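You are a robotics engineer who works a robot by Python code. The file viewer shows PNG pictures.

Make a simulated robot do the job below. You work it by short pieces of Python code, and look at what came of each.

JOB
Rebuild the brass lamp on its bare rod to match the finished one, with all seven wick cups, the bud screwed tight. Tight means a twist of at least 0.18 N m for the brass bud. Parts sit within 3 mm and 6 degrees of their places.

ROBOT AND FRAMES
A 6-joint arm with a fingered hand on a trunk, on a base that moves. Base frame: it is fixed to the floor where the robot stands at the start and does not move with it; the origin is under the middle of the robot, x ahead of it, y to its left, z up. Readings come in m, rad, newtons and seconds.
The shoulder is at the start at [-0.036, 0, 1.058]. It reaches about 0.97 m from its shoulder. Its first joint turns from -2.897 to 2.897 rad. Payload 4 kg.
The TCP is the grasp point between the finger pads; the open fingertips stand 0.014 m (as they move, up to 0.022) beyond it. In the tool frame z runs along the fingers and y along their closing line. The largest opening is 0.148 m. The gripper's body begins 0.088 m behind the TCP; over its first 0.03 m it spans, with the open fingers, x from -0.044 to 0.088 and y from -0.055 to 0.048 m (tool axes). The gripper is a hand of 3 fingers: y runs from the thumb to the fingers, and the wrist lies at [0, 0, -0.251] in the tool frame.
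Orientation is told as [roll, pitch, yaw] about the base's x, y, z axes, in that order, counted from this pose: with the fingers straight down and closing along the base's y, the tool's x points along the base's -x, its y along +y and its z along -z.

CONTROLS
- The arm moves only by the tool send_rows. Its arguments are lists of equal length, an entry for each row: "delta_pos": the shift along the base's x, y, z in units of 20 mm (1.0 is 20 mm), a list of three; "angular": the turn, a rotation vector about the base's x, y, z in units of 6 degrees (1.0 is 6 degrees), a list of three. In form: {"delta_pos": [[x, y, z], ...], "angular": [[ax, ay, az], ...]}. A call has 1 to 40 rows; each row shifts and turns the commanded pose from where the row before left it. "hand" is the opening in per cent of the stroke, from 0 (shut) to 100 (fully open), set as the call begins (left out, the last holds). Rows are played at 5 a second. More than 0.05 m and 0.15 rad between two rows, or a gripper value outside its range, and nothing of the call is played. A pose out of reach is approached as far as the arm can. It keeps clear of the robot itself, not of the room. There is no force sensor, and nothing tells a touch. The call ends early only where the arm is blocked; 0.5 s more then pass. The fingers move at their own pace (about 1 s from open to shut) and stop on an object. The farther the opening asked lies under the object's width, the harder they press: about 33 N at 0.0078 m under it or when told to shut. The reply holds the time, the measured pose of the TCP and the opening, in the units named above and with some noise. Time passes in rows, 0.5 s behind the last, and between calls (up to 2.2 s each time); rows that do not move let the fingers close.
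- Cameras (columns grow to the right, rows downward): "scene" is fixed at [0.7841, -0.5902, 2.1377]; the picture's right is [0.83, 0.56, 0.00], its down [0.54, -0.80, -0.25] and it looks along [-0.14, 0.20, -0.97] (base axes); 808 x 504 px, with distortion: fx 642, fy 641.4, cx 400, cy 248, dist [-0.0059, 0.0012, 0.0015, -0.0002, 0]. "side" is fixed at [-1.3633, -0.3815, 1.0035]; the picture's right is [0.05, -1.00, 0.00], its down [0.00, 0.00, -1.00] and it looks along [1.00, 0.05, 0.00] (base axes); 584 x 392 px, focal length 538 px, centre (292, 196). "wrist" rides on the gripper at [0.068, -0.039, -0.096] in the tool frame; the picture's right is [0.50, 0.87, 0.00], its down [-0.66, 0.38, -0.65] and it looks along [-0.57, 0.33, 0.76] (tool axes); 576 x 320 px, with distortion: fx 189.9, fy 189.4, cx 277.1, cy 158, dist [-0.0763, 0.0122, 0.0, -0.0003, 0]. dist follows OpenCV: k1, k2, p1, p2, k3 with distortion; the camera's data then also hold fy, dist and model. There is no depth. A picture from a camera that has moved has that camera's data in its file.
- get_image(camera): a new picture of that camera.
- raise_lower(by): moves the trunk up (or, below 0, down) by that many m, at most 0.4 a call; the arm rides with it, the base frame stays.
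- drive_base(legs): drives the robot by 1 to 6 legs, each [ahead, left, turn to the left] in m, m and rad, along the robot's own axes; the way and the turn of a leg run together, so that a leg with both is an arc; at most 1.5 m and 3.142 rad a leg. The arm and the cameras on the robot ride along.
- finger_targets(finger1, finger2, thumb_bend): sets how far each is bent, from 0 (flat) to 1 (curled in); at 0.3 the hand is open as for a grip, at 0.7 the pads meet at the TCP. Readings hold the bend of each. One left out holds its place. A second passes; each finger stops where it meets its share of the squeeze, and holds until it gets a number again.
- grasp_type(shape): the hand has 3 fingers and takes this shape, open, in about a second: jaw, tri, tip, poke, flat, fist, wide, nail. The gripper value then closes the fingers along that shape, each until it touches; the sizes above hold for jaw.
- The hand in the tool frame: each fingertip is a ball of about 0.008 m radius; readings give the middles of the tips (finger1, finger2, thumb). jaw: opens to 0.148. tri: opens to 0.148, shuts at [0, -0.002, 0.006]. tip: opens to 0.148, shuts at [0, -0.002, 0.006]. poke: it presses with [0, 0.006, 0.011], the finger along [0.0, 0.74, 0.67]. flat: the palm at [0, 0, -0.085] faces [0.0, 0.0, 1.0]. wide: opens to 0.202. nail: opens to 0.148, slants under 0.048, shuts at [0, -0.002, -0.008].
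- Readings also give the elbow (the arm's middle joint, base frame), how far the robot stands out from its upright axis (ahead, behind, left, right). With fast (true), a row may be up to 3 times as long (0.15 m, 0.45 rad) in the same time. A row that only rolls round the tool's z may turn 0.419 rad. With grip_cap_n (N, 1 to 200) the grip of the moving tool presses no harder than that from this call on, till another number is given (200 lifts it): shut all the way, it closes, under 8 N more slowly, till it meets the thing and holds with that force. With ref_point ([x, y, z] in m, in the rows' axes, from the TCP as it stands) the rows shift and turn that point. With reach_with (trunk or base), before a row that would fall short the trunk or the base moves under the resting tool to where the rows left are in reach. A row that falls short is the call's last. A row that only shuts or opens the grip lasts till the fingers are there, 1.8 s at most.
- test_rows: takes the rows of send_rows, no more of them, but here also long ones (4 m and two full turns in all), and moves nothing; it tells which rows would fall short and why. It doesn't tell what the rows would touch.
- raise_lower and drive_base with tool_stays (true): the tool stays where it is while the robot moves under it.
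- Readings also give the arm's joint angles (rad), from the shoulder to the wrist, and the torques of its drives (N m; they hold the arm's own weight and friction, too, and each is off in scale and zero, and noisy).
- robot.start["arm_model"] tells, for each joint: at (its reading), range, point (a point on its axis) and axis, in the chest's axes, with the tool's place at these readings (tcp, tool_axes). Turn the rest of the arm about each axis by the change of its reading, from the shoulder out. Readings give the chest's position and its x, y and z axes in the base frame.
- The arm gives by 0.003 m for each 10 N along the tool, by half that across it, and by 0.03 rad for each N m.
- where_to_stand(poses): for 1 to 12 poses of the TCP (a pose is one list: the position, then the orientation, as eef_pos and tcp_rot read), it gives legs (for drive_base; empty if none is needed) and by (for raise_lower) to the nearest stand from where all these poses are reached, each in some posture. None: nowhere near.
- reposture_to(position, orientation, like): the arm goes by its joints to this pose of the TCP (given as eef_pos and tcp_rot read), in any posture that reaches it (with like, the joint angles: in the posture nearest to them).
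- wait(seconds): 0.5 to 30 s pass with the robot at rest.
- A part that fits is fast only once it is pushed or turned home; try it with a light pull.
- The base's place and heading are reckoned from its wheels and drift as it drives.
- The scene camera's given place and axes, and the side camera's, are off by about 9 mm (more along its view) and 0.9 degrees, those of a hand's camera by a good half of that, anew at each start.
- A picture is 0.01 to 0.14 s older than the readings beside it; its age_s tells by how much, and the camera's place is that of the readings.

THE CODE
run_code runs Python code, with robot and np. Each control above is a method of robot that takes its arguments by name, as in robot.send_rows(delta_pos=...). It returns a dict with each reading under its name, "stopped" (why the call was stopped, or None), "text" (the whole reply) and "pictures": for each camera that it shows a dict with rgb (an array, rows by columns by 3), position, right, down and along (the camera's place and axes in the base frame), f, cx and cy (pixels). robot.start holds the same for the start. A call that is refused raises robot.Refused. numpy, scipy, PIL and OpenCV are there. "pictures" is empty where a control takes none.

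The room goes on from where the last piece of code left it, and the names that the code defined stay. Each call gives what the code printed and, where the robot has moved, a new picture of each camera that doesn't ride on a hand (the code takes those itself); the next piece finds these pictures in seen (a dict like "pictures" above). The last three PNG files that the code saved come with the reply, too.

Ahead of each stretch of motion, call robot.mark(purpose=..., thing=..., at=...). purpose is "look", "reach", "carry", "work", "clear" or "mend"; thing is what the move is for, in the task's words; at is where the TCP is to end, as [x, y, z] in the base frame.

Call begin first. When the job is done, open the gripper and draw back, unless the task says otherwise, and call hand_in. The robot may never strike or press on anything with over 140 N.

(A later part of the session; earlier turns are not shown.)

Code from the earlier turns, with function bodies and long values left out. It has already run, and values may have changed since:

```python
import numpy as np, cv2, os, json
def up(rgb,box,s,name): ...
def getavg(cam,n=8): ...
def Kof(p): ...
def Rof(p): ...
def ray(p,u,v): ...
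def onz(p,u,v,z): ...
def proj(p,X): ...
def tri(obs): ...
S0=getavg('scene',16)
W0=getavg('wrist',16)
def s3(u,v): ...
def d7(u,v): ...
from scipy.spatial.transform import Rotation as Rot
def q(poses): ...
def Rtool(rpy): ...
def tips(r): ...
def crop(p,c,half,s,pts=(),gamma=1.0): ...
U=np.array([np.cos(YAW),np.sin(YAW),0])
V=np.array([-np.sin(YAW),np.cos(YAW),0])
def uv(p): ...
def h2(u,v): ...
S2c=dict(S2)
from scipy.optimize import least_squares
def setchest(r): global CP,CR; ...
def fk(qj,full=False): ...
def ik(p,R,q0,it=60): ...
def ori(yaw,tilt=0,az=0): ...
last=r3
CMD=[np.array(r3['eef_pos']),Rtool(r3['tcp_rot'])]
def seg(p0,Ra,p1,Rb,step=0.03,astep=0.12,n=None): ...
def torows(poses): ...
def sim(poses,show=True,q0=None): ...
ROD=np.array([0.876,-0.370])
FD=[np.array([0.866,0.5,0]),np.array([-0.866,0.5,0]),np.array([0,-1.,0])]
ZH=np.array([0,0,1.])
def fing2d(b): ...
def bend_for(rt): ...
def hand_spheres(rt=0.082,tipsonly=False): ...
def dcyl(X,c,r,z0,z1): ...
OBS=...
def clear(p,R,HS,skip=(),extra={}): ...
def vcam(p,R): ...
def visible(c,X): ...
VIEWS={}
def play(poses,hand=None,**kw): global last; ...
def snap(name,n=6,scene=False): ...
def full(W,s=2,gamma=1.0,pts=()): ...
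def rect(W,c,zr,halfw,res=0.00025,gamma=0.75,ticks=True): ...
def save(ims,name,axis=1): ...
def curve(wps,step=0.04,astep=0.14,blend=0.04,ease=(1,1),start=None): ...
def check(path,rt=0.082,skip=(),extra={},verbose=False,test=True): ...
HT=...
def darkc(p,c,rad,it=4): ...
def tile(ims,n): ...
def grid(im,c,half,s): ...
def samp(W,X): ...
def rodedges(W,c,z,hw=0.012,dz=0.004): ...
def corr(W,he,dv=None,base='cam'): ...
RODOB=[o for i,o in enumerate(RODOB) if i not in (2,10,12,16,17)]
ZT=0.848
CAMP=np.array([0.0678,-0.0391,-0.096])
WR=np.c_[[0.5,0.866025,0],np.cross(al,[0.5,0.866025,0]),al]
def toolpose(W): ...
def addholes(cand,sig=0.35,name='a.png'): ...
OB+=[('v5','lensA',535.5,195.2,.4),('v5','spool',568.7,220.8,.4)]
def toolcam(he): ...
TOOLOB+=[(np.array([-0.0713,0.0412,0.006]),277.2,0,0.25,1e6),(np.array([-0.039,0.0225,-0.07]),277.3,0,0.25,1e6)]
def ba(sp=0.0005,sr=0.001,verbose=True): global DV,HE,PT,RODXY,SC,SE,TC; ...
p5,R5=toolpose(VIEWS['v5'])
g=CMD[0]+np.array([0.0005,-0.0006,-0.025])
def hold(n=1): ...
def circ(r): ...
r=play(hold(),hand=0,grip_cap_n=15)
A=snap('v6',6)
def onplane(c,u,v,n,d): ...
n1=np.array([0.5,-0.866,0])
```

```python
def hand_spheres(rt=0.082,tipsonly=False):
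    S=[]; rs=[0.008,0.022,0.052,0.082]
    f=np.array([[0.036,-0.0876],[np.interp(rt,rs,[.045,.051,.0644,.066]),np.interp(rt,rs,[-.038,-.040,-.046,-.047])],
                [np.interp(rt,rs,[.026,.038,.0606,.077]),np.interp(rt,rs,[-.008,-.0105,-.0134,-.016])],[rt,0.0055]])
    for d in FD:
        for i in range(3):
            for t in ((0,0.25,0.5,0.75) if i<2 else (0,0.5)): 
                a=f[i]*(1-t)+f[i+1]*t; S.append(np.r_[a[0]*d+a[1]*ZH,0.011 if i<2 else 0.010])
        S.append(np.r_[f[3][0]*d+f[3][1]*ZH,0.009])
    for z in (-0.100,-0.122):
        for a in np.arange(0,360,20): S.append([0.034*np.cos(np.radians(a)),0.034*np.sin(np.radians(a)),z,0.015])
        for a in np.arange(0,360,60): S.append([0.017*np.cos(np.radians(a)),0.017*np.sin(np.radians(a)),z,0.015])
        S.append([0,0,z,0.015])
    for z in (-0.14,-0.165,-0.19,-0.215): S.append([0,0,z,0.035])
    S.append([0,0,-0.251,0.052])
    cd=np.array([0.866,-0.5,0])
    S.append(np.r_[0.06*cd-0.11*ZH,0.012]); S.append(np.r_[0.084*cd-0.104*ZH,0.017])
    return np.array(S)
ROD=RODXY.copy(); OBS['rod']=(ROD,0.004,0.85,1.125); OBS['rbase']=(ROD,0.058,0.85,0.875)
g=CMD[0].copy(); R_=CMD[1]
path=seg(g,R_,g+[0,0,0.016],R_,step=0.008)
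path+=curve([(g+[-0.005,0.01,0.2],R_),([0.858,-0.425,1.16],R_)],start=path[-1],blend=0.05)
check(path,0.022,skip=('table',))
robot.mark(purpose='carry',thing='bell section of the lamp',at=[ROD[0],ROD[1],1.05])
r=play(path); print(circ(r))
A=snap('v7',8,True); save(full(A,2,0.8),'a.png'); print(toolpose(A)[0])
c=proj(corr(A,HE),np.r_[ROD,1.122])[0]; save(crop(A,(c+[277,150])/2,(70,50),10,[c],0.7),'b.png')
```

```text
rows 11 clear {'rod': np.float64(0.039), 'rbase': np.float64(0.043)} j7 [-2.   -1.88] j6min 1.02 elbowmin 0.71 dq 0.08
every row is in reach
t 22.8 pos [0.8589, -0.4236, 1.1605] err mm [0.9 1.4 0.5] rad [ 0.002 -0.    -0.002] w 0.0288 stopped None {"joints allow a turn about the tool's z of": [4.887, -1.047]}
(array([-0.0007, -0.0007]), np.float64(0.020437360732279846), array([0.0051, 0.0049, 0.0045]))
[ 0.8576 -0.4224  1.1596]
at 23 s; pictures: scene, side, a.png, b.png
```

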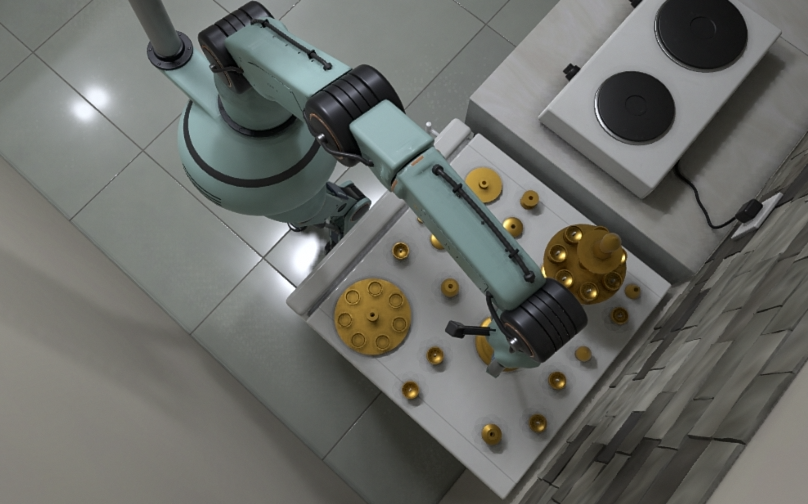

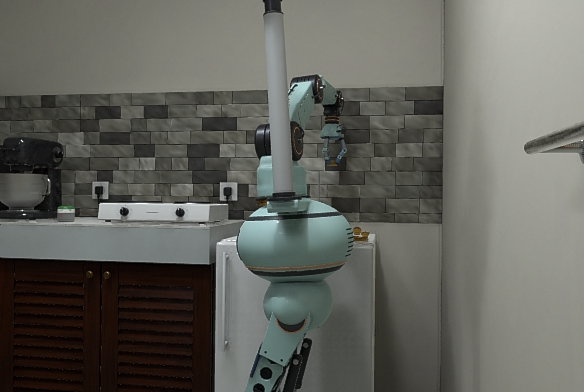

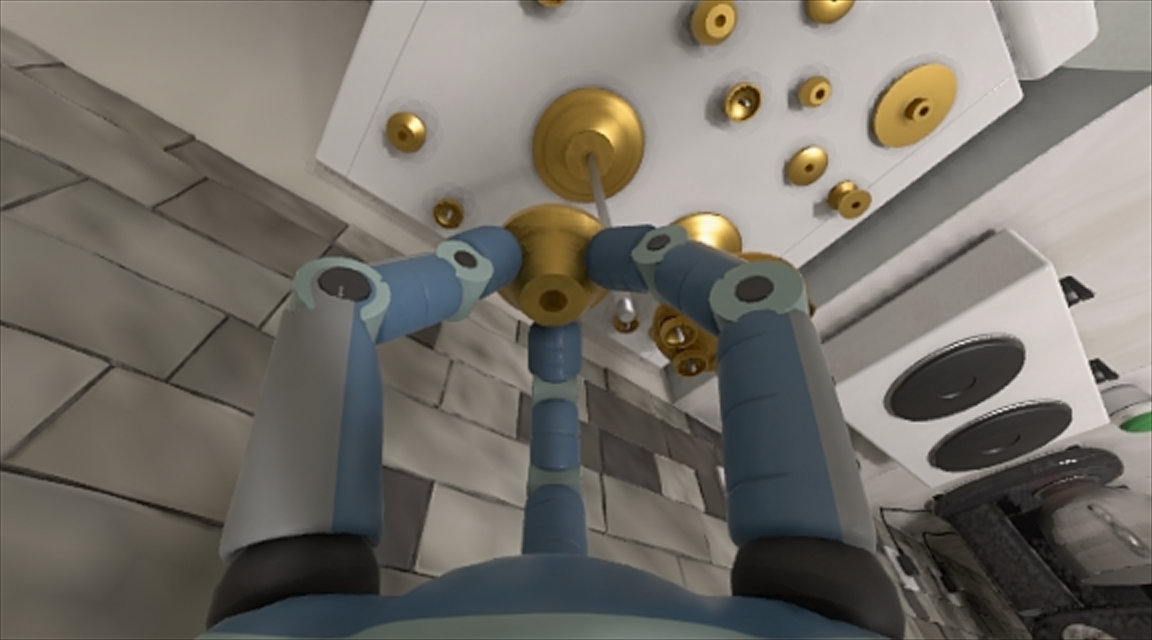

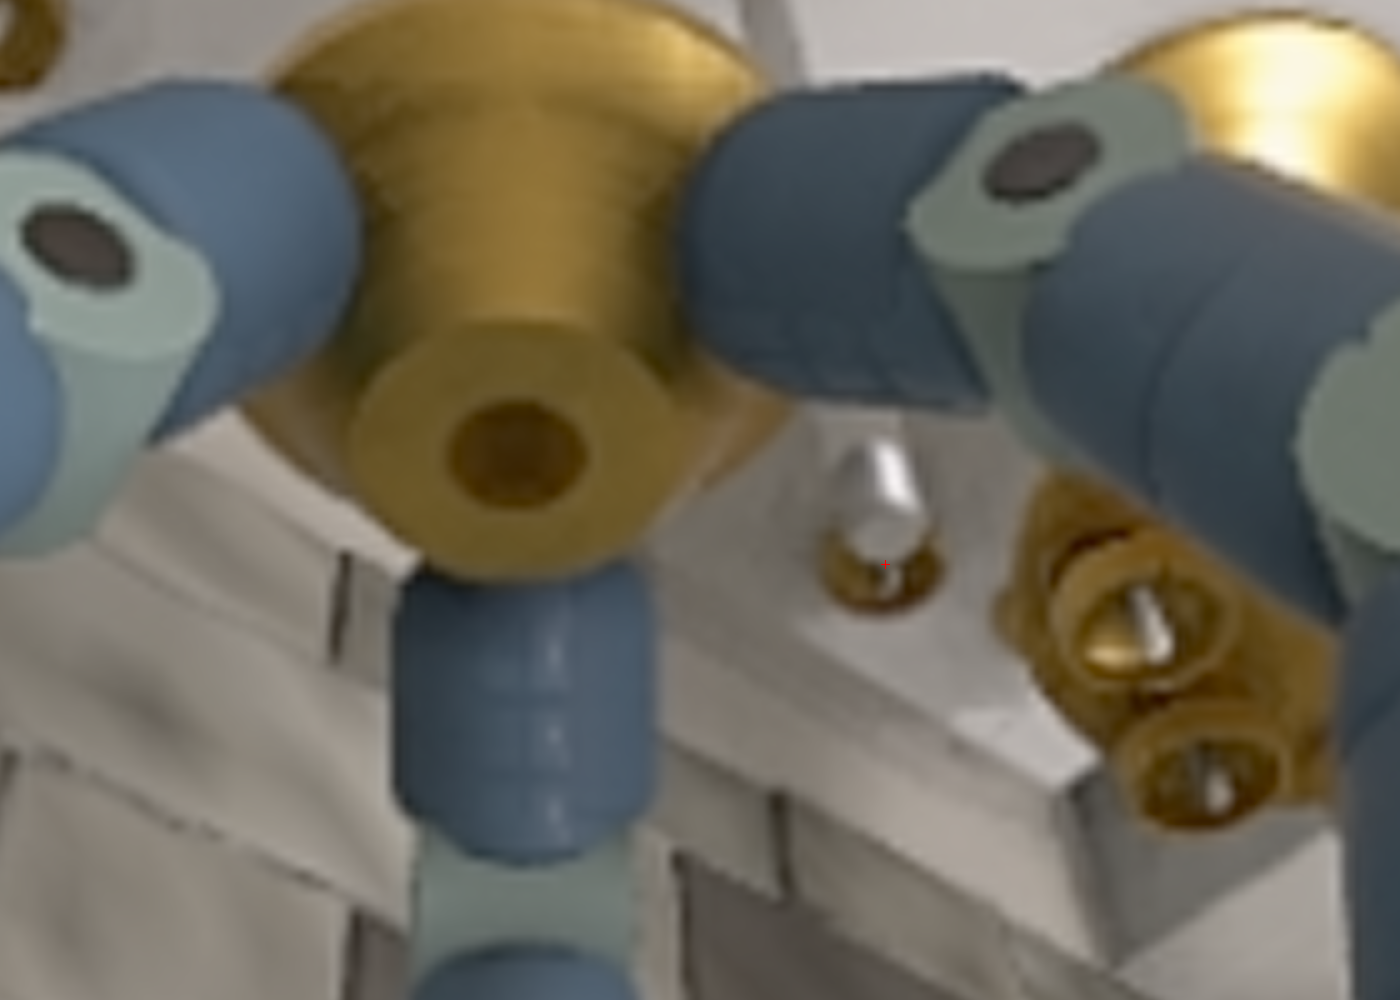

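```python
A=VIEWS['v7']=dict(A,**{k:v for k,v in getavg('wrist',24).items() if k in('avg','rgb')})
def zoom(W,c,half,s,lo=None,hi=None,pts=()):
    im=crop(W,c,half,s).astype(float); lo=np.percentile(im,1) if lo is None else lo; hi=np.percentile(im,99) if hi is None else hi
    im=np.clip((im-lo)/(hi-lo)*255,0,255).astype(np.uint8).copy(); hx,hy=(half,half) if np.isscalar(half) else half
    u,v=int(round(c[0]))-hx,int(round(c[1]))-hy
    for q_ in pts: cv2.drawMarker(im,(int(round((q_[0]-u)*s+(s-1)/2)),int(round((q_[1]-v)*s+(s-1)/2))),(255,0,0),cv2.MARKER_CROSS,7,1)
    cv2.putText(im,'%d,%d x%d'%(u,v,s),(2,12),0,0.45,(255,255,0),1); return im
save([zoom(A,(312,154),14,24),zoom(A,(297,92),(18,24),14)],'b.png')
addholes({'v7':{'vase':(404,135,2.4),'ball':(718,19,2.7),'bead':(819,94,2.5),'sdisc':(923,110,2.5),'lensA':(809,167,2.3),'spool':(855,204,2.4)}})
```

```text
v7 vase [200.7608  67.4995]
v7 ball [359.73     9.9216]
v7 bead [409.6138  46.6643]
v7 sdisc [461.5242  55.1544]
v7 lensA [404.1077  83.7265]
v7 spool [427.4896 102.0952]
at 23 s; pictures: b.png, a.png
```

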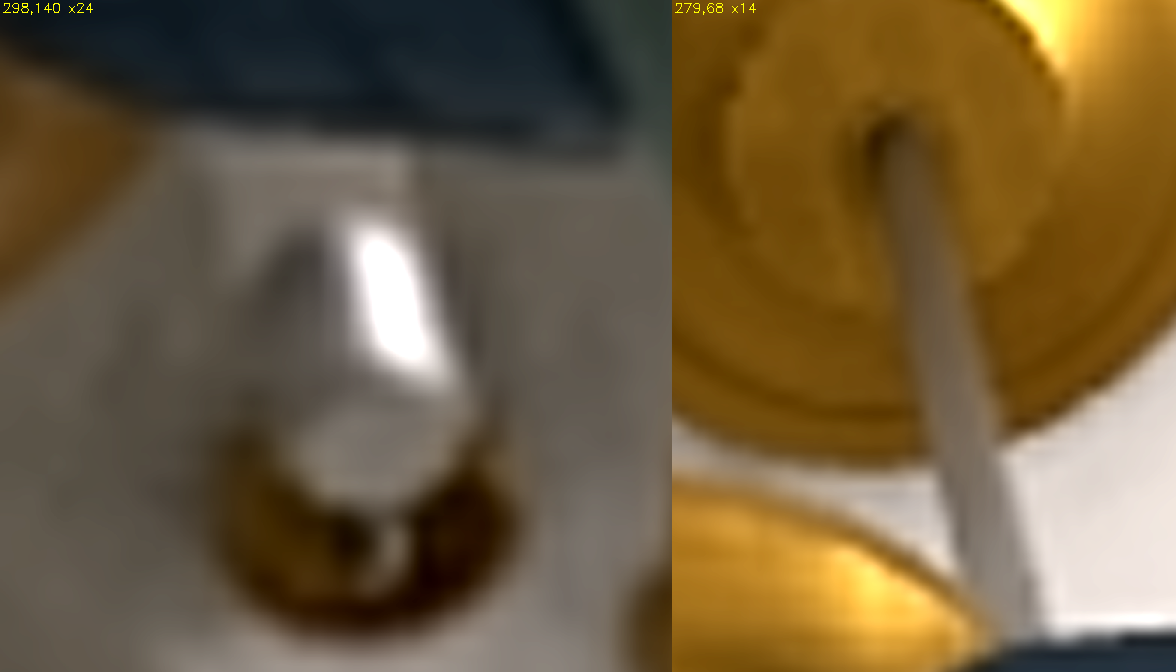

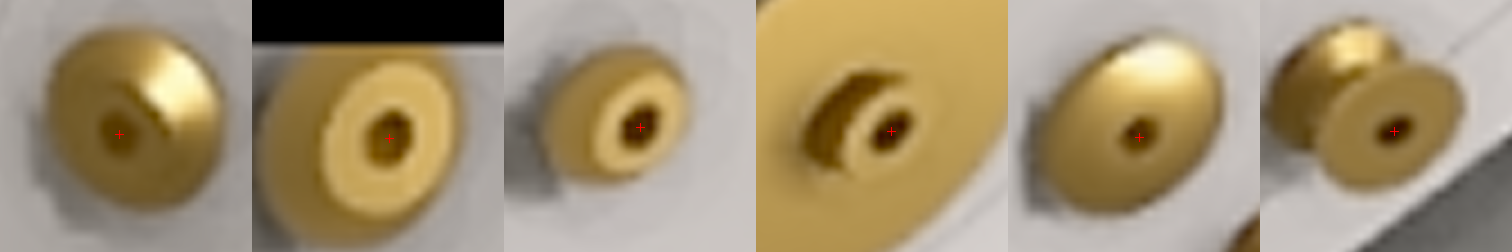

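```python
OB+=[('v7','rodtop',313.1,157.9,.3),('v7','rodbase',294.8,77.5,.5)]
RODOB+=[('v7',299.0,94.7,.4),('v7',301.6,109.0,.4)]
c6=darkc(VIEWS['v6'],h2(553,300),6.5); c7=darkc(VIEWS['v7'],h2(552,299),6.5); print(c6,c7)
ba()
p6,R6=toolpose(VIEWS['v6'])
print('hole in tool v6',onplane(TC,*c6,ZH,p6[2]-PT['bigl'][2]),'v7',onplane(TC,*c7,ZH,p6[2]-PT['bigl'][2]))
```

```text
[276.6399 150.2107] [276.0968 149.9788]
 rod v3 -0.8486339072421931
 tool [  0.01 212.74]
 tool [ -0.05 291.83]
cost 13.212108970439228 n 78
HE [ 0.0081  0.0006 -0.0007 -0.0003  0.0028 -0.0012] [0.0025 0.002  0.0012 0.0003 0.001  0.0007]
SE [-0.0033  0.0015  0.0126 -0.0083 -0.0031 -0.0044]
rod [ 0.8765 -0.3718] [0.0006 0.0005]
v0 [-0.0006  0.0002 -0.0001 -0.0001 -0.0003 -0.    ]
v1 [ 0.0001 -0.      0.      0.      0.      0.    ]
v2 [-0.0003  0.0003 -0.     -0.      0.     -0.0001]
v3 [-0.0004 -0.0007  0.0003  0.0002 -0.0002  0.0001]
v4 [ 0.0003  0.0003 -0.0001 -0.0002  0.0006 -0.    ]
v5 [-0.0006  0.      0.0004 -0.0001 -0.0001 -0.0003]
v7 [ 0.0008 -0.0001 -0.0006  0.0003  0.0001  0.0004]
ball [ 0.7269 -0.3408  0.8778] [0.0006 0.0006 0.0011]
bead [ 0.7159 -0.2172  0.8695] [0.0007 0.0009 0.0012]
bigl [ 0.8474 -0.5021  0.8717] [0.0009 0.0006 0.0018]
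budtip [ 1.0163 -0.3084  0.8919] [0.0013 0.0007 0.001 ]
collar [ 0.5996 -0.2456  0.86  ] [0.001  0.0011 0.002 ]
cone [ 1.0418 -0.1393  0.8696] [0.0013 0.0013 0.0019]
lensA [ 0.7673 -0.1587  0.8587] [0.0008 0.0009 0.0012]
lensB [ 0.6563 -0.2639  0.858 ] [0.0009 0.001  0.002 ]
rodbase [ 0.8765 -0.3717  0.8749] [0.0006 0.0005 0.0011]
rodtop [ 0.8765 -0.3717  1.1196] [0.0006 0.0005 0.0015]
sdisc [ 0.6673 -0.1137  0.8684] [0.0008 0.0011 0.0014]
spool [ 0.7662 -0.0918  0.8771] [0.0008 0.001  0.0012]
tray [ 0.6277 -0.474   0.87  ] [0.001  0.0008 0.002 ]
vase [ 0.9449 -0.5384  0.8825] [0.001  0.0006 0.0011]
hole in tool v6 [ 0.0006 -0.0009 -0.0018] v7 [ 0.0006 -0.0013 -0.0018]
at 23 s; pictures: none, as the robot has not moved
```

```python
ROD=RODXY.copy(); RT=PT['rodtop'][2]
OFF=np.array([0.0002,0.0015,0.0])   # true tool pose minus commanded, typical
Rh=ori(-90); hb=np.array([0,-0.001,0])
tgt=np.r_[ROD,1.153]-Rh@hb-OFF
path=curve([(tgt,Rh)],astep=0.145); check(path,0.022,test=False)
r=play(path); print(circ(r))
A=snap('v8',12); p8,R8=toolpose(A); print(p8,p8-CMD[0],Rot.from_matrix(R8@CMD[1].T).as_rotvec())
Ac=corr(A,HE); pts=proj(Ac,np.array([np.r_[ROD,z] for z in (0.875,0.95,1.0,1.05,1.08,1.12)]))
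save(full(A,2,0.8),'a.png'); save(zoom(A,(277,105),(45,65),8,pts=pts),'b.png')
```

```text
rows 12 clear {'rod': np.float64(0.016)} j7 [-1.8  -0.22] j6min 1.56 elbowmin 0.67 dq 0.15
t 25.6 pos [0.8789, -0.3732, 1.1521] err mm [ 1.6  0.1 -0.9] rad [-0.    -0.003 -0.001] w 0.0286 stopped None {"joints allow a turn about the tool's z of": [3.142, -2.793]}
(array([-0.0007, -0.0005]), np.float64(0.020330984522013835), array([0.0051, 0.0049, 0.0044]))
[ 0.8795 -0.3717  1.152 ] [ 0.0022  0.0015 -0.001 ] [ 0.0032 -0.0007 -0.0011]
at 26 s; pictures: scene, side, a.png, b.png
```

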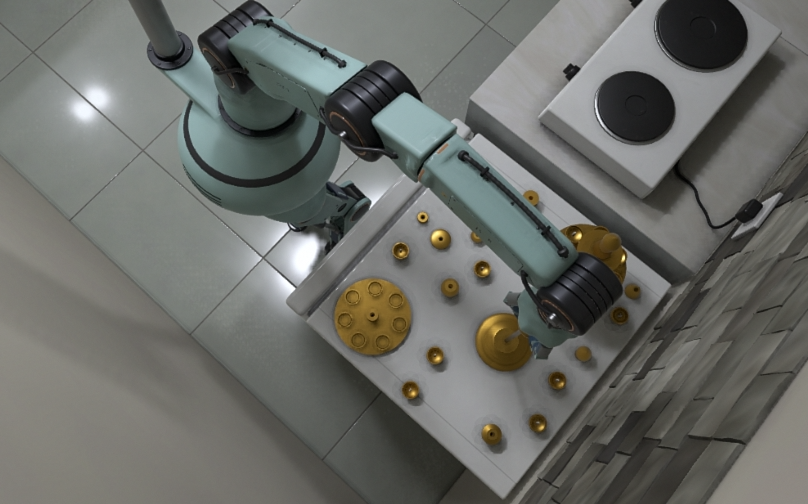

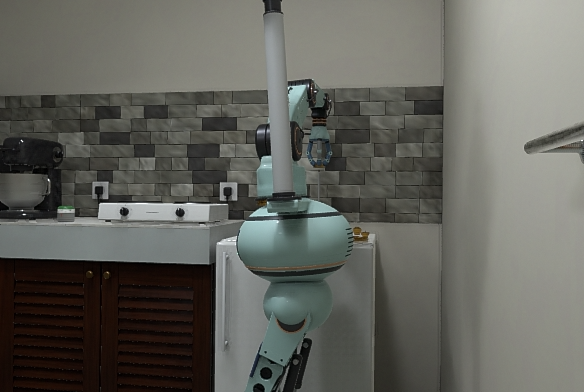

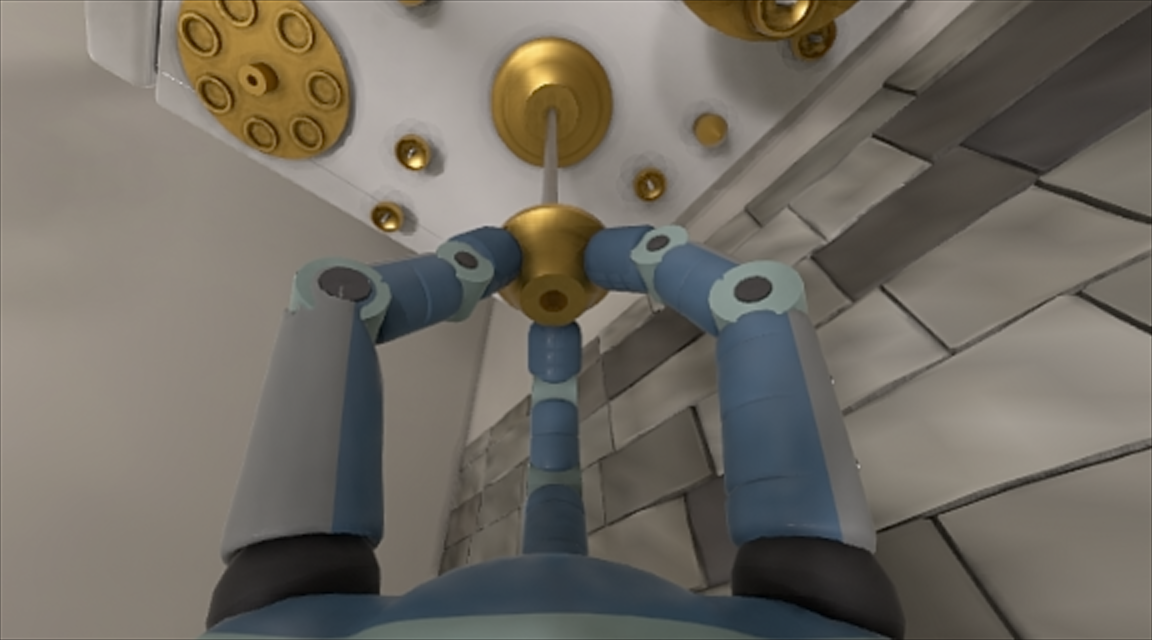

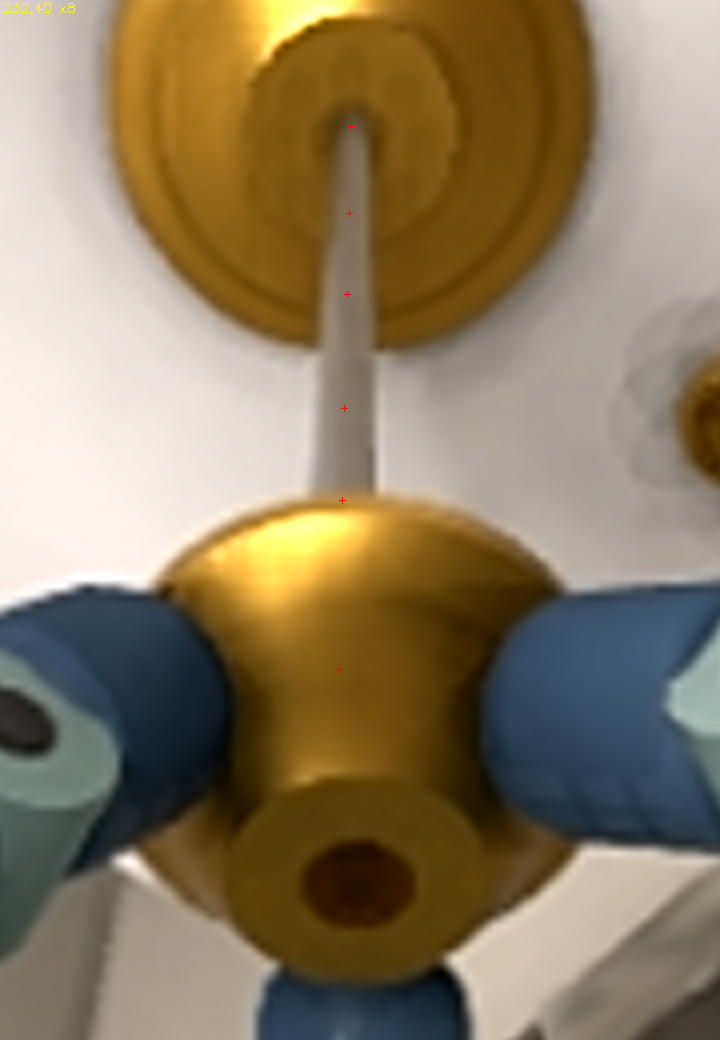

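```python
def rodline(W,zs,c=None):
    Wc=corr(W,HE); out=[]
    for z in zs:
        px,w,s0=rodedges(Wc,ROD,z,hw=0.008,dz=0.004); out.append((px,w,s0))
    return out
for z,(px,w,s0) in zip([0.92,0.97,1.0,1.03,1.05,1.065],rodline(VIEWS['v8'],[0.92,0.97,1.0,1.03,1.05,1.065])):
    print(z,px,round(w,1),round(s0*1e3,2)); RODOB.append(('v8',px[0],px[1],0.35))
OB.append(('v8','rodbase',232+(351-3.5)/8,40+(124-3.5)/8,.5))
addholes({'v8':{'tray':(252,79,2.7)}})
ba()
def edgepts(W,cam,C,r,angs,R=np.eye(3),rng_=2.0,sign=0):
    "edge points near the picture of a level circle"
    a=np.radians(np.array(angs,float)); D=np.c_[np.cos(a),np.sin(a),0*a]@R.T; T=np.c_[-np.sin(a),np.cos(a),0*a]@R.T
    p0=proj(cam,C+r*D); t=proj(cam,C+r*D+1e-4*T)-p0; t/=np.linalg.norm(t,axis=1)[:,None]; n=np.c_[t[:,1],-t[:,0]]
    n*=np.sign(((proj(cam,C+(r+1e-4)*D)-p0)*n).sum(1))[:,None]
    ss=np.arange(-rng_-1,rng_+1.01,0.1); out=[]; im=W['avg'].astype(np.float32)
    for p,tt,nn in zip(p0,t,n):
        G=p+ss[None,:,None]*nn+np.array([-.7,0,.7])[:,None,None]*tt
        v=cv2.remap(im,G[...,0].astype(np.float32),G[...,1].astype(np.float32),cv2.INTER_CUBIC).mean(0)
        g=np.linalg.norm(v[10:]-v[:-10],axis=1); s=(ss[10:]+ss[:-10])/2; m=np.abs(s)<=rng_
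        i=np.argmax(g*m); w=np.clip(g-0.6*g[i],0,None)*(np.abs(s-s[i])<0.9); out.append(np.r_[p+nn*(w@s)/w.sum(),g[i]])
    return np.array(out)
def fitcirc(W,cam,C,r,angs,freeR=True,R=np.eye(3),rng_=2.5,it=3):
    C=np.array(C,float)
    for k in range(it):
        E=edgepts(W,cam,C,r,angs,R,rng_ if k==0 else 1.2); n=R[:,2]
        X=np.array([onplane(cam,u,v,n,n@C) for u,v,_ in E]); Y=(X-C)@R
        f=lambda x:(np.hypot(Y[:,0]-x[0],Y[:,1]-x[1])-(x[2] if freeR else r))/0.0002
        s=least_squares(f,[0,0,r],loss='soft_l1',x_scale=1e-3); C=C+R@np.r_[s.x[:2],0]; r=s.x[2] if freeR else r
    return C,r,np.median(np.abs(s.fun))*0.2,E[:,:2]
ims=[]
for vn in ['v5','v6','v8']:
    W=VIEWS[vn]; p,R=toolpose(W); zt=(p[2] if vn!='v8' else toolpose(VIEWS['v6'])[0][2])
    C1,r1_,e1,E1=fitcirc(W,TC,[0,-0.002,zt-0.871],0.011,range(0,360,10))
    C2,r2_,e2,E2=fitcirc(W,TC,[0,-0.002,zt-0.848],0.0237,range(-75,16,5),False)
    C3,r3_,e3,E3=fitcirc(W,TC,C1,0.0045,range(0,360,15))
    print(vn,C1,r1_,e1,'|',C2,e2,'|',C3,r3_); ims.append(zoom(W,(277,130),(32,40),7,pts=np.r_[E1,E2,E3]))
save(ims,'b.png')
```

```text
0.92 [275.8373  61.3458] 6.5 -0.95
0.97 [275.3068  69.865 ] 6.5 -0.35
1.0 [274.9133  76.3303] 7.8 -0.0
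1.03 [275.083   84.2344] 7.4 -0.4
1.05 [274.7371  90.5272] 7.9 -0.15
1.065 [274.6754  95.9418] 7.6 -0.2
v8 tray [125.6168  39.7298]
 rod v3 -0.8183689960233776
 tool [  0.06 212.77]
 tool [ -0.06 291.87]
cost 14.85717110869384 n 87
HE [ 0.0086 -0.     -0.0008 -0.0002  0.0029 -0.0012] [0.0024 0.0018 0.0012 0.0003 0.001  0.0006]
SE [-0.0035  0.002   0.012  -0.0088 -0.003  -0.004 ]
rod [ 0.8766 -0.3718] [0.0004 0.0004]
v0 [-0.0007  0.0003 -0.     -0.0001 -0.0004 -0.0001]
v1 [ 0. -0. -0.  0.  0.  0.]
v2 [-0.0002  0.0003 -0.     -0.      0.     -0.0001]
v3 [-0.0004 -0.0007  0.0004  0.0003 -0.0001  0.0001]
v4 [ 0.0003  0.0002 -0.0001 -0.0002  0.0006 -0.    ]
v5 [-0.0005  0.      0.0004 -0.0001 -0.0001 -0.0003]
v7 [ 0.0009 -0.0002 -0.0005  0.0004  0.0001  0.0004]
v8 [-0.      0.0002 -0.0003 -0.0001  0.      0.0001]
ball [ 0.7271 -0.3409  0.8778] [0.0006 0.0006 0.001 ]
bead [ 0.716  -0.2173  0.8693] [0.0006 0.0009 0.0011]
bigl [ 0.8477 -0.502   0.8712] [0.0008 0.0006 0.0018]
budtip [ 1.0164 -0.3084  0.8917] [0.0012 0.0007 0.001 ]
collar [ 0.5998 -0.2459  0.86  ] [0.0009 0.001  0.002 ]
cone [ 1.042  -0.1392  0.8693] [0.0012 0.0013 0.0018]
lensA [ 0.7675 -0.1587  0.8585] [0.0007 0.0009 0.001 ]
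lensB [ 0.6566 -0.2641  0.858 ] [0.0008 0.0009 0.002 ]
rodbase [ 0.8765 -0.3717  0.8748] [0.0004 0.0005 0.001 ]
rodtop [ 0.8766 -0.3718  1.1197] [0.0005 0.0005 0.0014]
sdisc [ 0.6674 -0.1139  0.8683] [0.0007 0.0011 0.0013]
spool [ 0.7664 -0.0919  0.8768] [0.0007 0.001  0.0011]
tray [ 0.629  -0.475   0.8765] [0.001  0.0007 0.0023]
vase [ 0.9452 -0.5385  0.8823] [0.0009 0.0006 0.0011]
v5 [-0.0013 -0.0021  0.0238] 0.0110480102313168 0.06384749806966679 | [-0.0018 -0.0029  0.0468] 0.20159215320413382 | [-0.0012 -0.002   0.0238] 0.004540160287189104
v6 [-0.0003 -0.0007 -0.0012] 0.011008255821851531 0.07024846198026499 | [-0.001  -0.0016  0.0218] 0.29647136739793456 | [-0.0002 -0.0006 -0.0012] 0.004519319768017687
v8 [-0.0001 -0.0008 -0.0012] 0.010991680387962078 0.11532904592401541 | [-0.0001 -0.0009  0.0218] 0.08121677687108683 | [-0.     -0.0008 -0.0012] 0.004569073374300688
at 26 s; pictures: a.png, b.png
```

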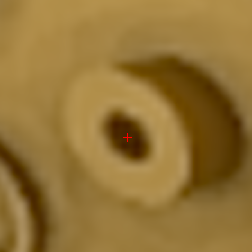

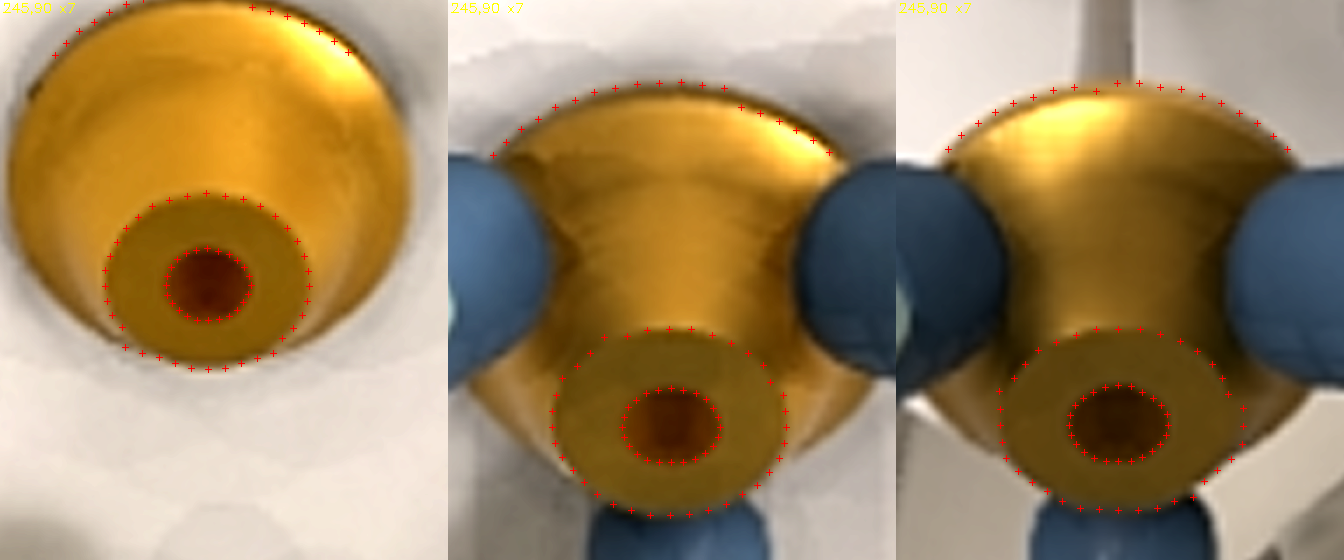

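```python
ROD=RODXY.copy(); RT=PT['rodtop'][2]
def where(hb,W=None):
    W=W or robot.get_image(camera='wrist')['pictures']['wrist']
    p,R=toolpose(W); return p+R@np.array(hb),p,R
hb=[-0.0003,-0.0007,0.0218]
h,p,R=where(hb,VIEWS['v8']); d=np.r_[ROD,RT+0.004]-h; print('hole',h,'move',d)
r=play(curve([(CMD[0]+d,CMD[1])],step=0.005))
A=snap('v9',8); h,p,R=where(hb,A); print('hole',h,'off mm',(h-np.r_[ROD,RT])*1e3,'tilt',R[:2,2])
for z,(px,w,s0) in zip([1.0,1.03,1.05,1.06],rodline(A,[1.0,1.03,1.05,1.06])): print(z,px,round(w,1),round(s0*1e3,2))
print(r['joint torques'])
```

```text
hole [ 0.8788 -0.372   1.1302] move [-0.0022  0.0001 -0.0065]
t 26.5 pos [0.8761, -0.3715, 1.1461] err mm [ 1.   1.6 -0.4] rad [ 0.    -0.005  0.001] w 0.0286 stopped None {"joints allow a turn about the tool's z of": [3.142, -2.793]}
hole [ 0.8754 -0.3705  1.1244] off mm [-1.218   1.3559  4.773 ] tilt [0.0034 0.0029]
1.0 [276.2035  80.072 ] 8.5 0.45
1.03 [276.4714  88.5194] 8.3 0.15
1.05 [276.6378  95.2722] 8.0 -0.0
1.06 [276.6574  99.0673] 7.8 -0.0
[2.16, -26.31, 0.25, -7.81, 0.11, 0.04, 0.22]
at 26 s; pictures: scene, side
```

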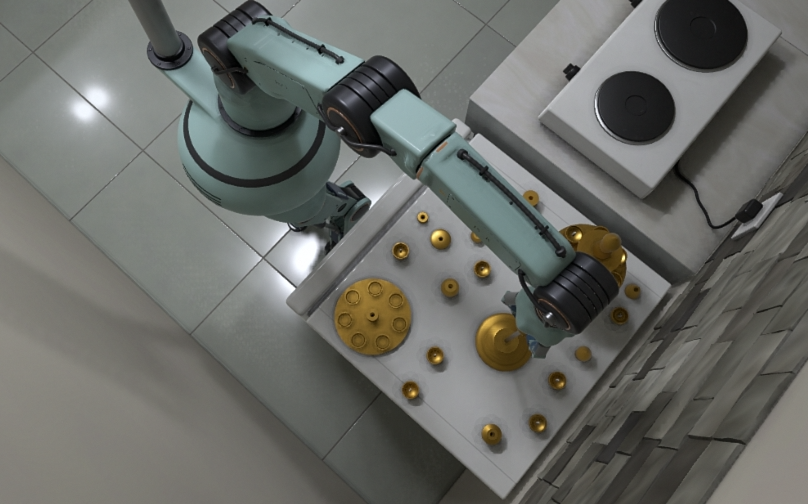

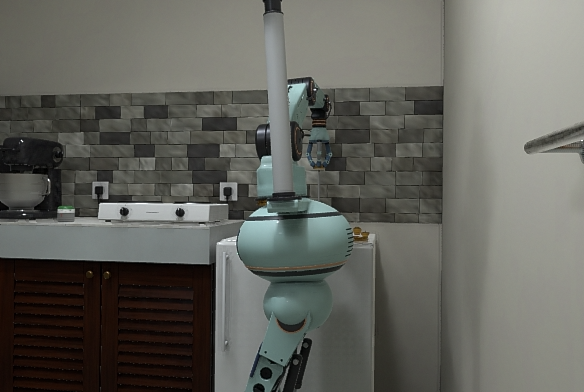

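```python
def poseinfo(rr):
    W=robot.get_image(camera='wrist')['pictures']['wrist']; p,R=toolpose(W); setchest(rr); pf,Rf=fk(rr['joint angles'])
    print('cam',p,R[:2,2],'read',rr['eef_pos'],rr['tcp_rot'],'fk',pf,rr['joint angles'],rr['chest position'])
    return p,R
poseinfo(last)
for i in range(2):
    rr=robot.wait(seconds=0.5); poseinfo(rr)
for k in ['v7','v8','v9']:
    W=VIEWS[k]; rr=W['read']; setchest(rr); p0,Rr=toolpose(W)
    print(k,*[ (nm,np.round((p-p0)*1e3,1),np.round(Rot.from_matrix(R@Rr.T).as_rotvec()*1e3,1)) for nm,(p,R) in [('cmd',W['cmd']),('read',(np.array(rr['eef_pos']),Rtool(rr['tcp_rot']))),('fk',fk(rr['joint angles']))]])
setchest(last)
S9=getavg('scene',8); c=proj(SC,np.r_[ROD,RT])[0]
a=np.radians(np.arange(0,360,20)); ring=proj(SC,np.c_[ROD[0]+0.0237*np.cos(a),ROD[1]+0.0237*np.sin(a),0*a+1.127])
save(zoom(S9,c,30,14,pts=np.r_[[c],ring]),'a.png')
```

```text
cam [ 0.876  -0.3702  1.1462] [0.0034 0.0029] read [0.8761, -0.3715, 1.1461] [0.005, 0.0, -1.57] fk [ 0.8745 -0.3731  1.1462] [1.625, 0.887, 0.0, 0.733, 0.073, 1.522, -0.225] [0.2204, -0.2746, 1.169]
cam [ 0.876  -0.3703  1.1462] [0.0033 0.0029] read [0.8761, -0.3716, 1.1461] [0.005, 0.0, -1.57] fk [ 0.8745 -0.3732  1.1462] [1.625, 0.887, 0.0, 0.733, 0.073, 1.522, -0.225] [0.2204, -0.2747, 1.169]
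cam [ 0.876  -0.3703  1.1462] [0.0033 0.0028] read [0.8761, -0.3716, 1.1461] [0.005, 0.0, -1.57] fk [ 0.8745 -0.3732  1.1462] [1.625, 0.887, 0.0, 0.733, 0.073, 1.522, -0.225] [0.2204, -0.2747, 1.169]
v7 ('cmd', array([ 0.4, -2.6,  0.4]), array([ 1.3, -2.7,  0.3])) ('read', array([ 1.3, -1.2,  0.9]), array([ 3.3, -2.7, -1.7])) ('fk', array([-1.1, -1.3, -0.4]), array([ 2.5, -2.4, -0.8]))
v8 ('cmd', array([-2.2, -1.5,  1. ]), array([-3.2,  0.7,  1.1])) ('read', array([-0.6, -1.5,  0.1]), array([-3.2, -2.3, -0.1])) ('fk', array([-2.6, -1.5, -0.2]), array([-2.3, -2. ,  1.8]))
v9 ('cmd', array([-0.9, -2.9,  0.2]), array([-2.9,  3.4, -2.2])) ('read', array([ 0.1, -1.3, -0.1]), array([-2.9, -1.6, -1.5])) ('fk', array([-1.5, -2.8,  0. ]), array([-2.3, -0.5, -0.8]))
at 27 s; pictures: scene, side, a.png
```

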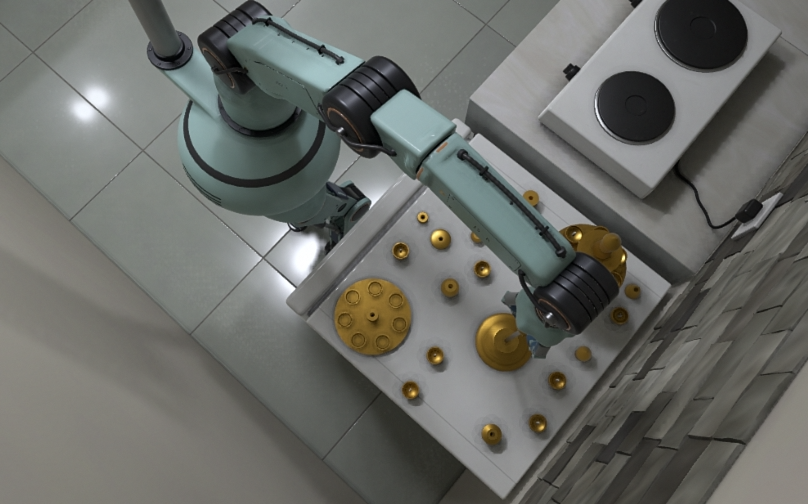

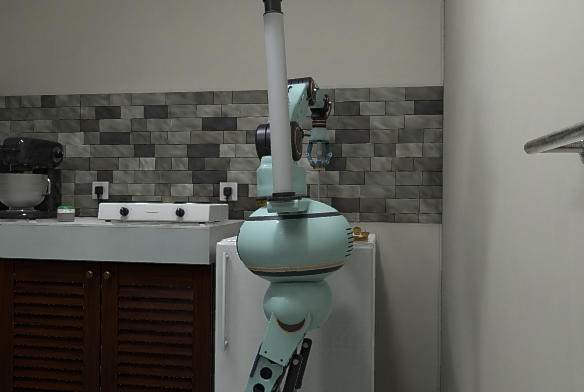

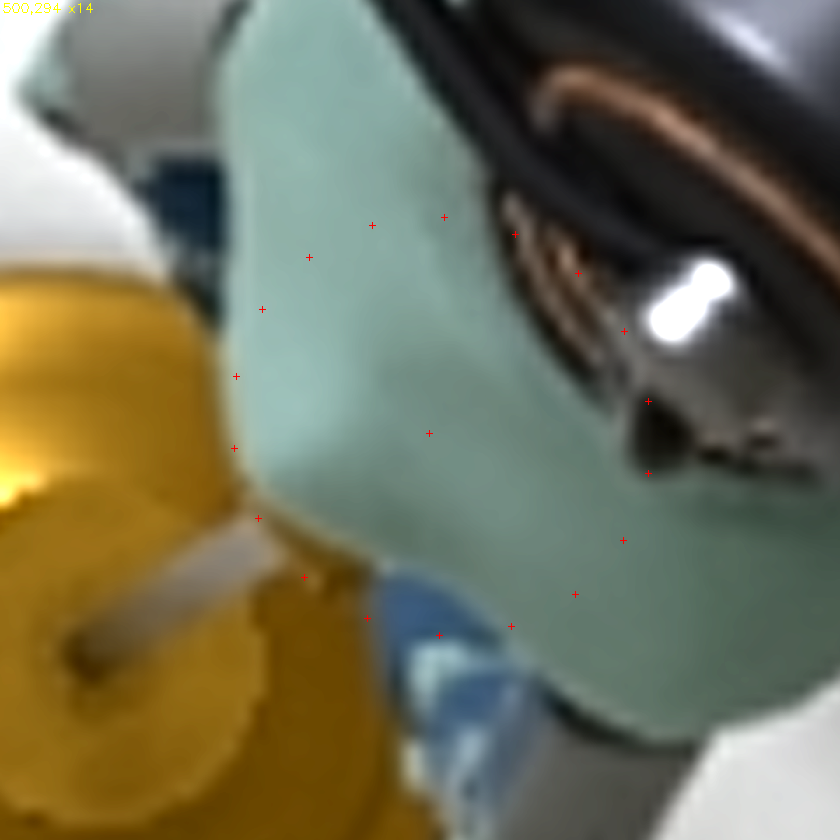

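```python
UW=1.112
def depthpt(c,u,v):
    d=ray(c,u,v); o=c['position']; best=[]
    if d[2]<0:
        X=o+d*(ZT-o[2])/d[2]
        if 0.53<X@U<1.10 and -0.497<X@V<0.055: best.append(X)
        X=o+d*(0.9-o[2])/d[2]
        if 0.54<X@U<1.11 and X@V>0.075: best.append(X)
        best.append(o+d*(-o[2])/d[2])
    if d@U>0: best.append(o+d*(UW-o@U)/(d@U))
    if d@V<0: best.append(o+d*(-0.77-o@V)/(d@V))
    if not best: return o+3*d
    return min(best,key=lambda X:np.linalg.norm(X-o))
def handmask(held=0.03):
    m=np.zeros((640,1152),np.uint8)
    cv2.fillPoly(m,[np.array([(180,640),(175,250),(330,180),(460,185),(555,185),(650,185),(780,180),(935,250),(930,640)])],1)
    return m[::2,::2]
def gray(W):
    g=cv2.cvtColor(W['avg'].astype(np.float32),cv2.COLOR_RGB2GRAY); g=np.log(g+15); g=g-cv2.GaussianBlur(g,(0,0),6)
    return np.clip(128+g*250,0,255).astype(np.uint8)
def relpose(Wa,ca,Wb,cb,mask=None,dbg=None):
    "camera pose of view b by tracking from view a (pose ca); cb is the first guess"
    m=1-(handmask() if mask is None else mask); m=cv2.erode(m,np.ones((13,13),np.uint8),borderValue=0)
    ga,gb=gray(Wa),gray(Wb)
    pa=cv2.goodFeaturesToTrack(ga,300,0.02,6,mask=m,blockSize=5)[:,0]
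    X=np.array([depthpt(ca,*p) for p in pa]); guess=proj(cb,X).astype(np.float32)
    pb,st,er=cv2.calcOpticalFlowPyrLK(ga,gb,pa[:,None],guess[:,None].copy(),winSize=(11,11),maxLevel=0,flags=cv2.OPTFLOW_USE_INITIAL_FLOW,criteria=(3,50,0.001))
    pb=pb[:,0]; i=np.clip(pb.astype(int),0,[575,319]); ok=(st[:,0]==1)&(np.linalg.norm(pb-guess,axis=1)<4)&(m[i[:,1],i[:,0]]>0)
    X,pb=X[ok],pb[ok]
    f=lambda x:((proj(corr(cb,np.zeros(6),x),X)-pb)/0.12).ravel()
    s=least_squares(f,np.zeros(6),loss='cauchy',x_scale=1e-3); sd=np.sqrt(np.diag(np.linalg.pinv(s.jac.T@s.jac)))
    if dbg: save(full(Wb,2,0.8,pb),dbg)
    return corr(cb,np.zeros(6),s.x),s.x,sd,len(X),np.median(np.abs(s.fun))*0.12
def toolfrom(c):
    M=Rof(c).T; R=M@Rof(TC); return np.array(c['position'])-R@TC['position'],R
c8=corr(VIEWS['v8'],HE,DV['v8'])
c9,x,sd,n,e=relpose(VIEWS['v8'],c8,VIEWS['v9'],corr(VIEWS['v9'],HE),dbg='a.png'); print(x,sd,n,e)
for c in (c8,c9):
    p,R=toolfrom(c); print(p,R[:2,2],(p+R@np.array(hb)-np.r_[ROD,RT])*1e3)
print(toolfrom(c9)[0]-toolfrom(c8)[0])
```

```text
[ 0.0007  0.0016 -0.0007  0.0009 -0.001   0.0005] [0.0004 0.0005 0.0002 0.0003 0.0002 0.0001] 102 0.1051733890969615
[ 0.8794 -0.3717  1.1521] [0.0005 0.0031] [ 2.1009 -0.1185 10.6153]
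[ 0.8767 -0.3712  1.1466] [0.0018 0.0035] [-0.569   0.4126  5.1539]
[-0.0027  0.0005 -0.0055]
at 27 s; pictures: a.png
```

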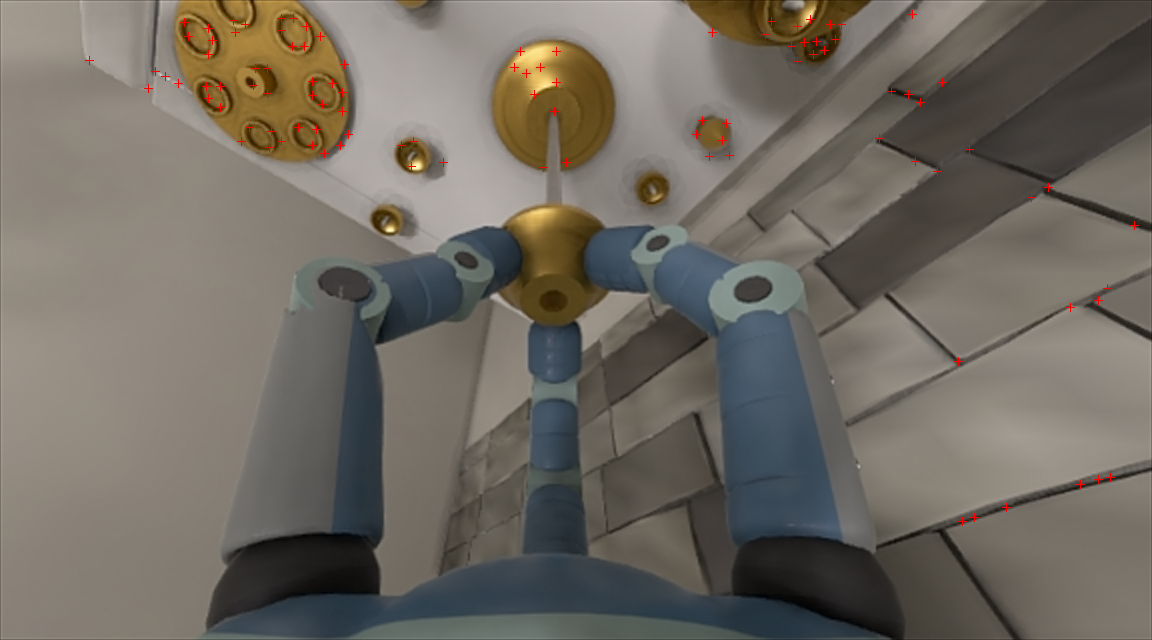

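```python
def status(name,ref=None):
    A=snap(name,6); rr=last; pf,Rf=fk(rr['joint angles'])
    print('fk-cmd',np.round((pf-CMD[0])*1e3,1),'tq',rr['joint torques'],'circ',circ(rr)); return A
robot.mark(purpose='carry',thing='bell section of the lamp',at=[ROD[0],ROD[1],1.045])
p0=CMD[0]+[0.0005,-0.0003,-0.003]
r=play([(p0,CMD[1]),(p0-[0,0,0.0025],CMD[1]),(p0-[0,0,0.005],CMD[1]),(p0-[0,0,0.007],CMD[1])])
A=status('v10')
print(fitcirc(A,TC,[0,-0.001,-0.0012],0.011,range(0,360,10))[:3])
save([zoom(VIEWS['v9'],(277,120),(45,55),7),zoom(A,(277,120),(45,55),7)],'a.png')
```

```text
t 28.5 pos [0.8762, -0.3723, 1.1365] err mm [0.6 1.1 0. ] rad [ 0.002 -0.005  0.001] w 0.0295 stopped None {"joints allow a turn about the tool's z of": [3.142, -2.793]}
fk-cmd [-0.3  0.7 -0.7] tq [1.96, -26.42, 0.66, -7.41, 0.05, -0.1, 0.17] circ (array([-0.0002, -0.0002]), np.float64(0.020577691486174457), array([0.005 , 0.0049, 0.0044]))
(array([ 0.0002, -0.0008, -0.0012]), np.float64(0.010966099227049565), np.float64(0.13956794194842392))
at 29 s; pictures: scene, side, a.png
```

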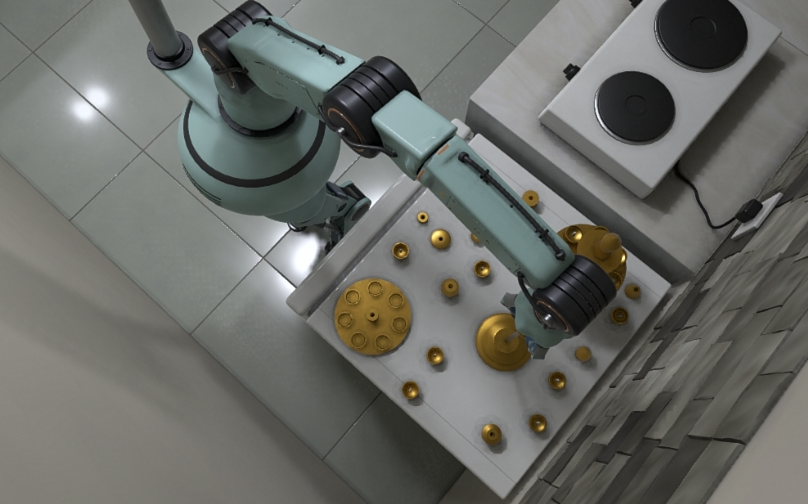

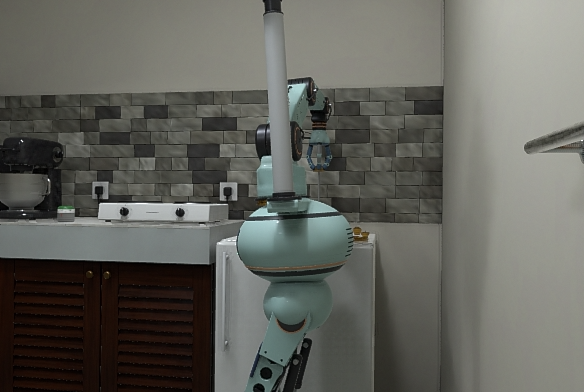

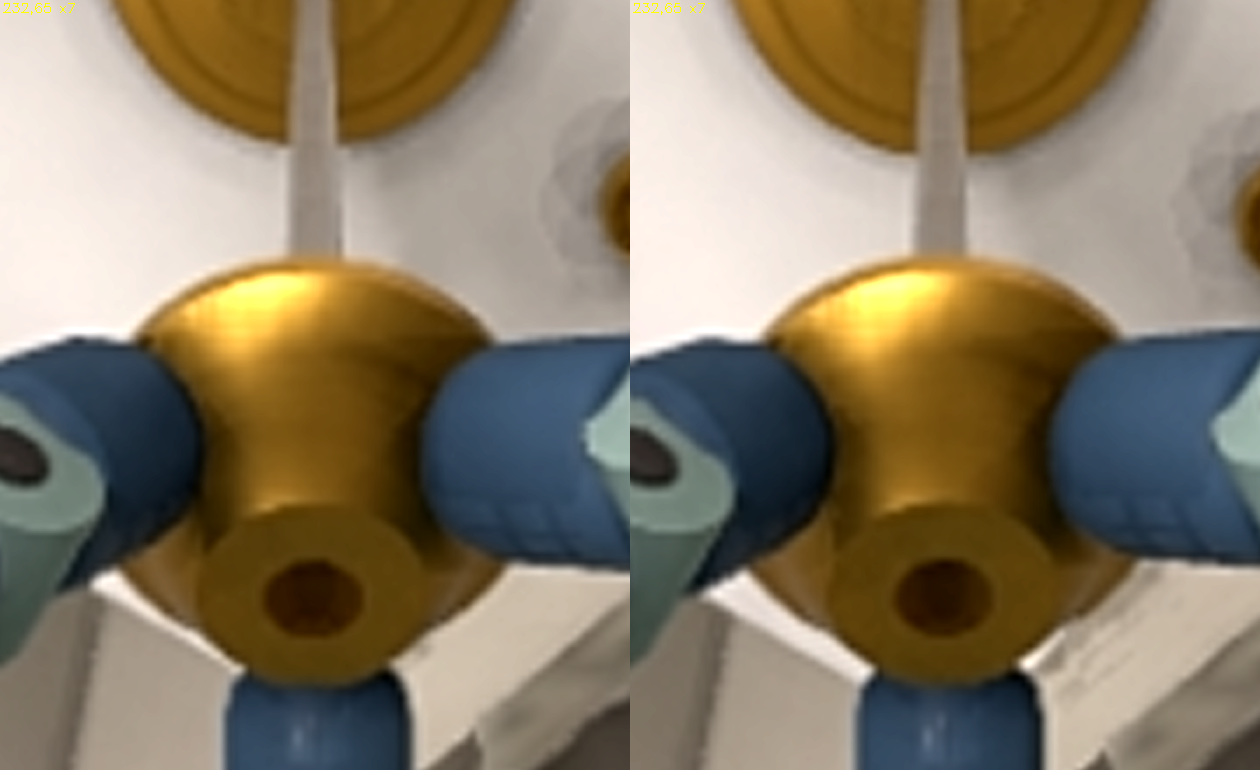

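```python
r=play(curve([(CMD[0]-[0,0,0.026],CMD[1])],step=0.008))
A=status('v11')
save(zoom(A,(277,140),(55,55),8),'a.png')
```

```text
t 29.9 pos [0.8762, -0.3734, 1.1092] err mm [ 0.6  0.  -1.3] rad [ 0.002 -0.005  0.001] w 0.0295 stopped None {"joints allow a turn about the tool's z of": [3.142, -2.793]}
fk-cmd [-0.6 -0.  -1.5] tq [2.14, -27.09, 0.18, -7.62, 0.09, -0.14, 0.11] circ (array([-0.0002, -0.0002]), np.float64(0.02057613681100666), array([0.0039, 0.0049, 0.0044]))
at 30 s; pictures: scene, side, a.png
```

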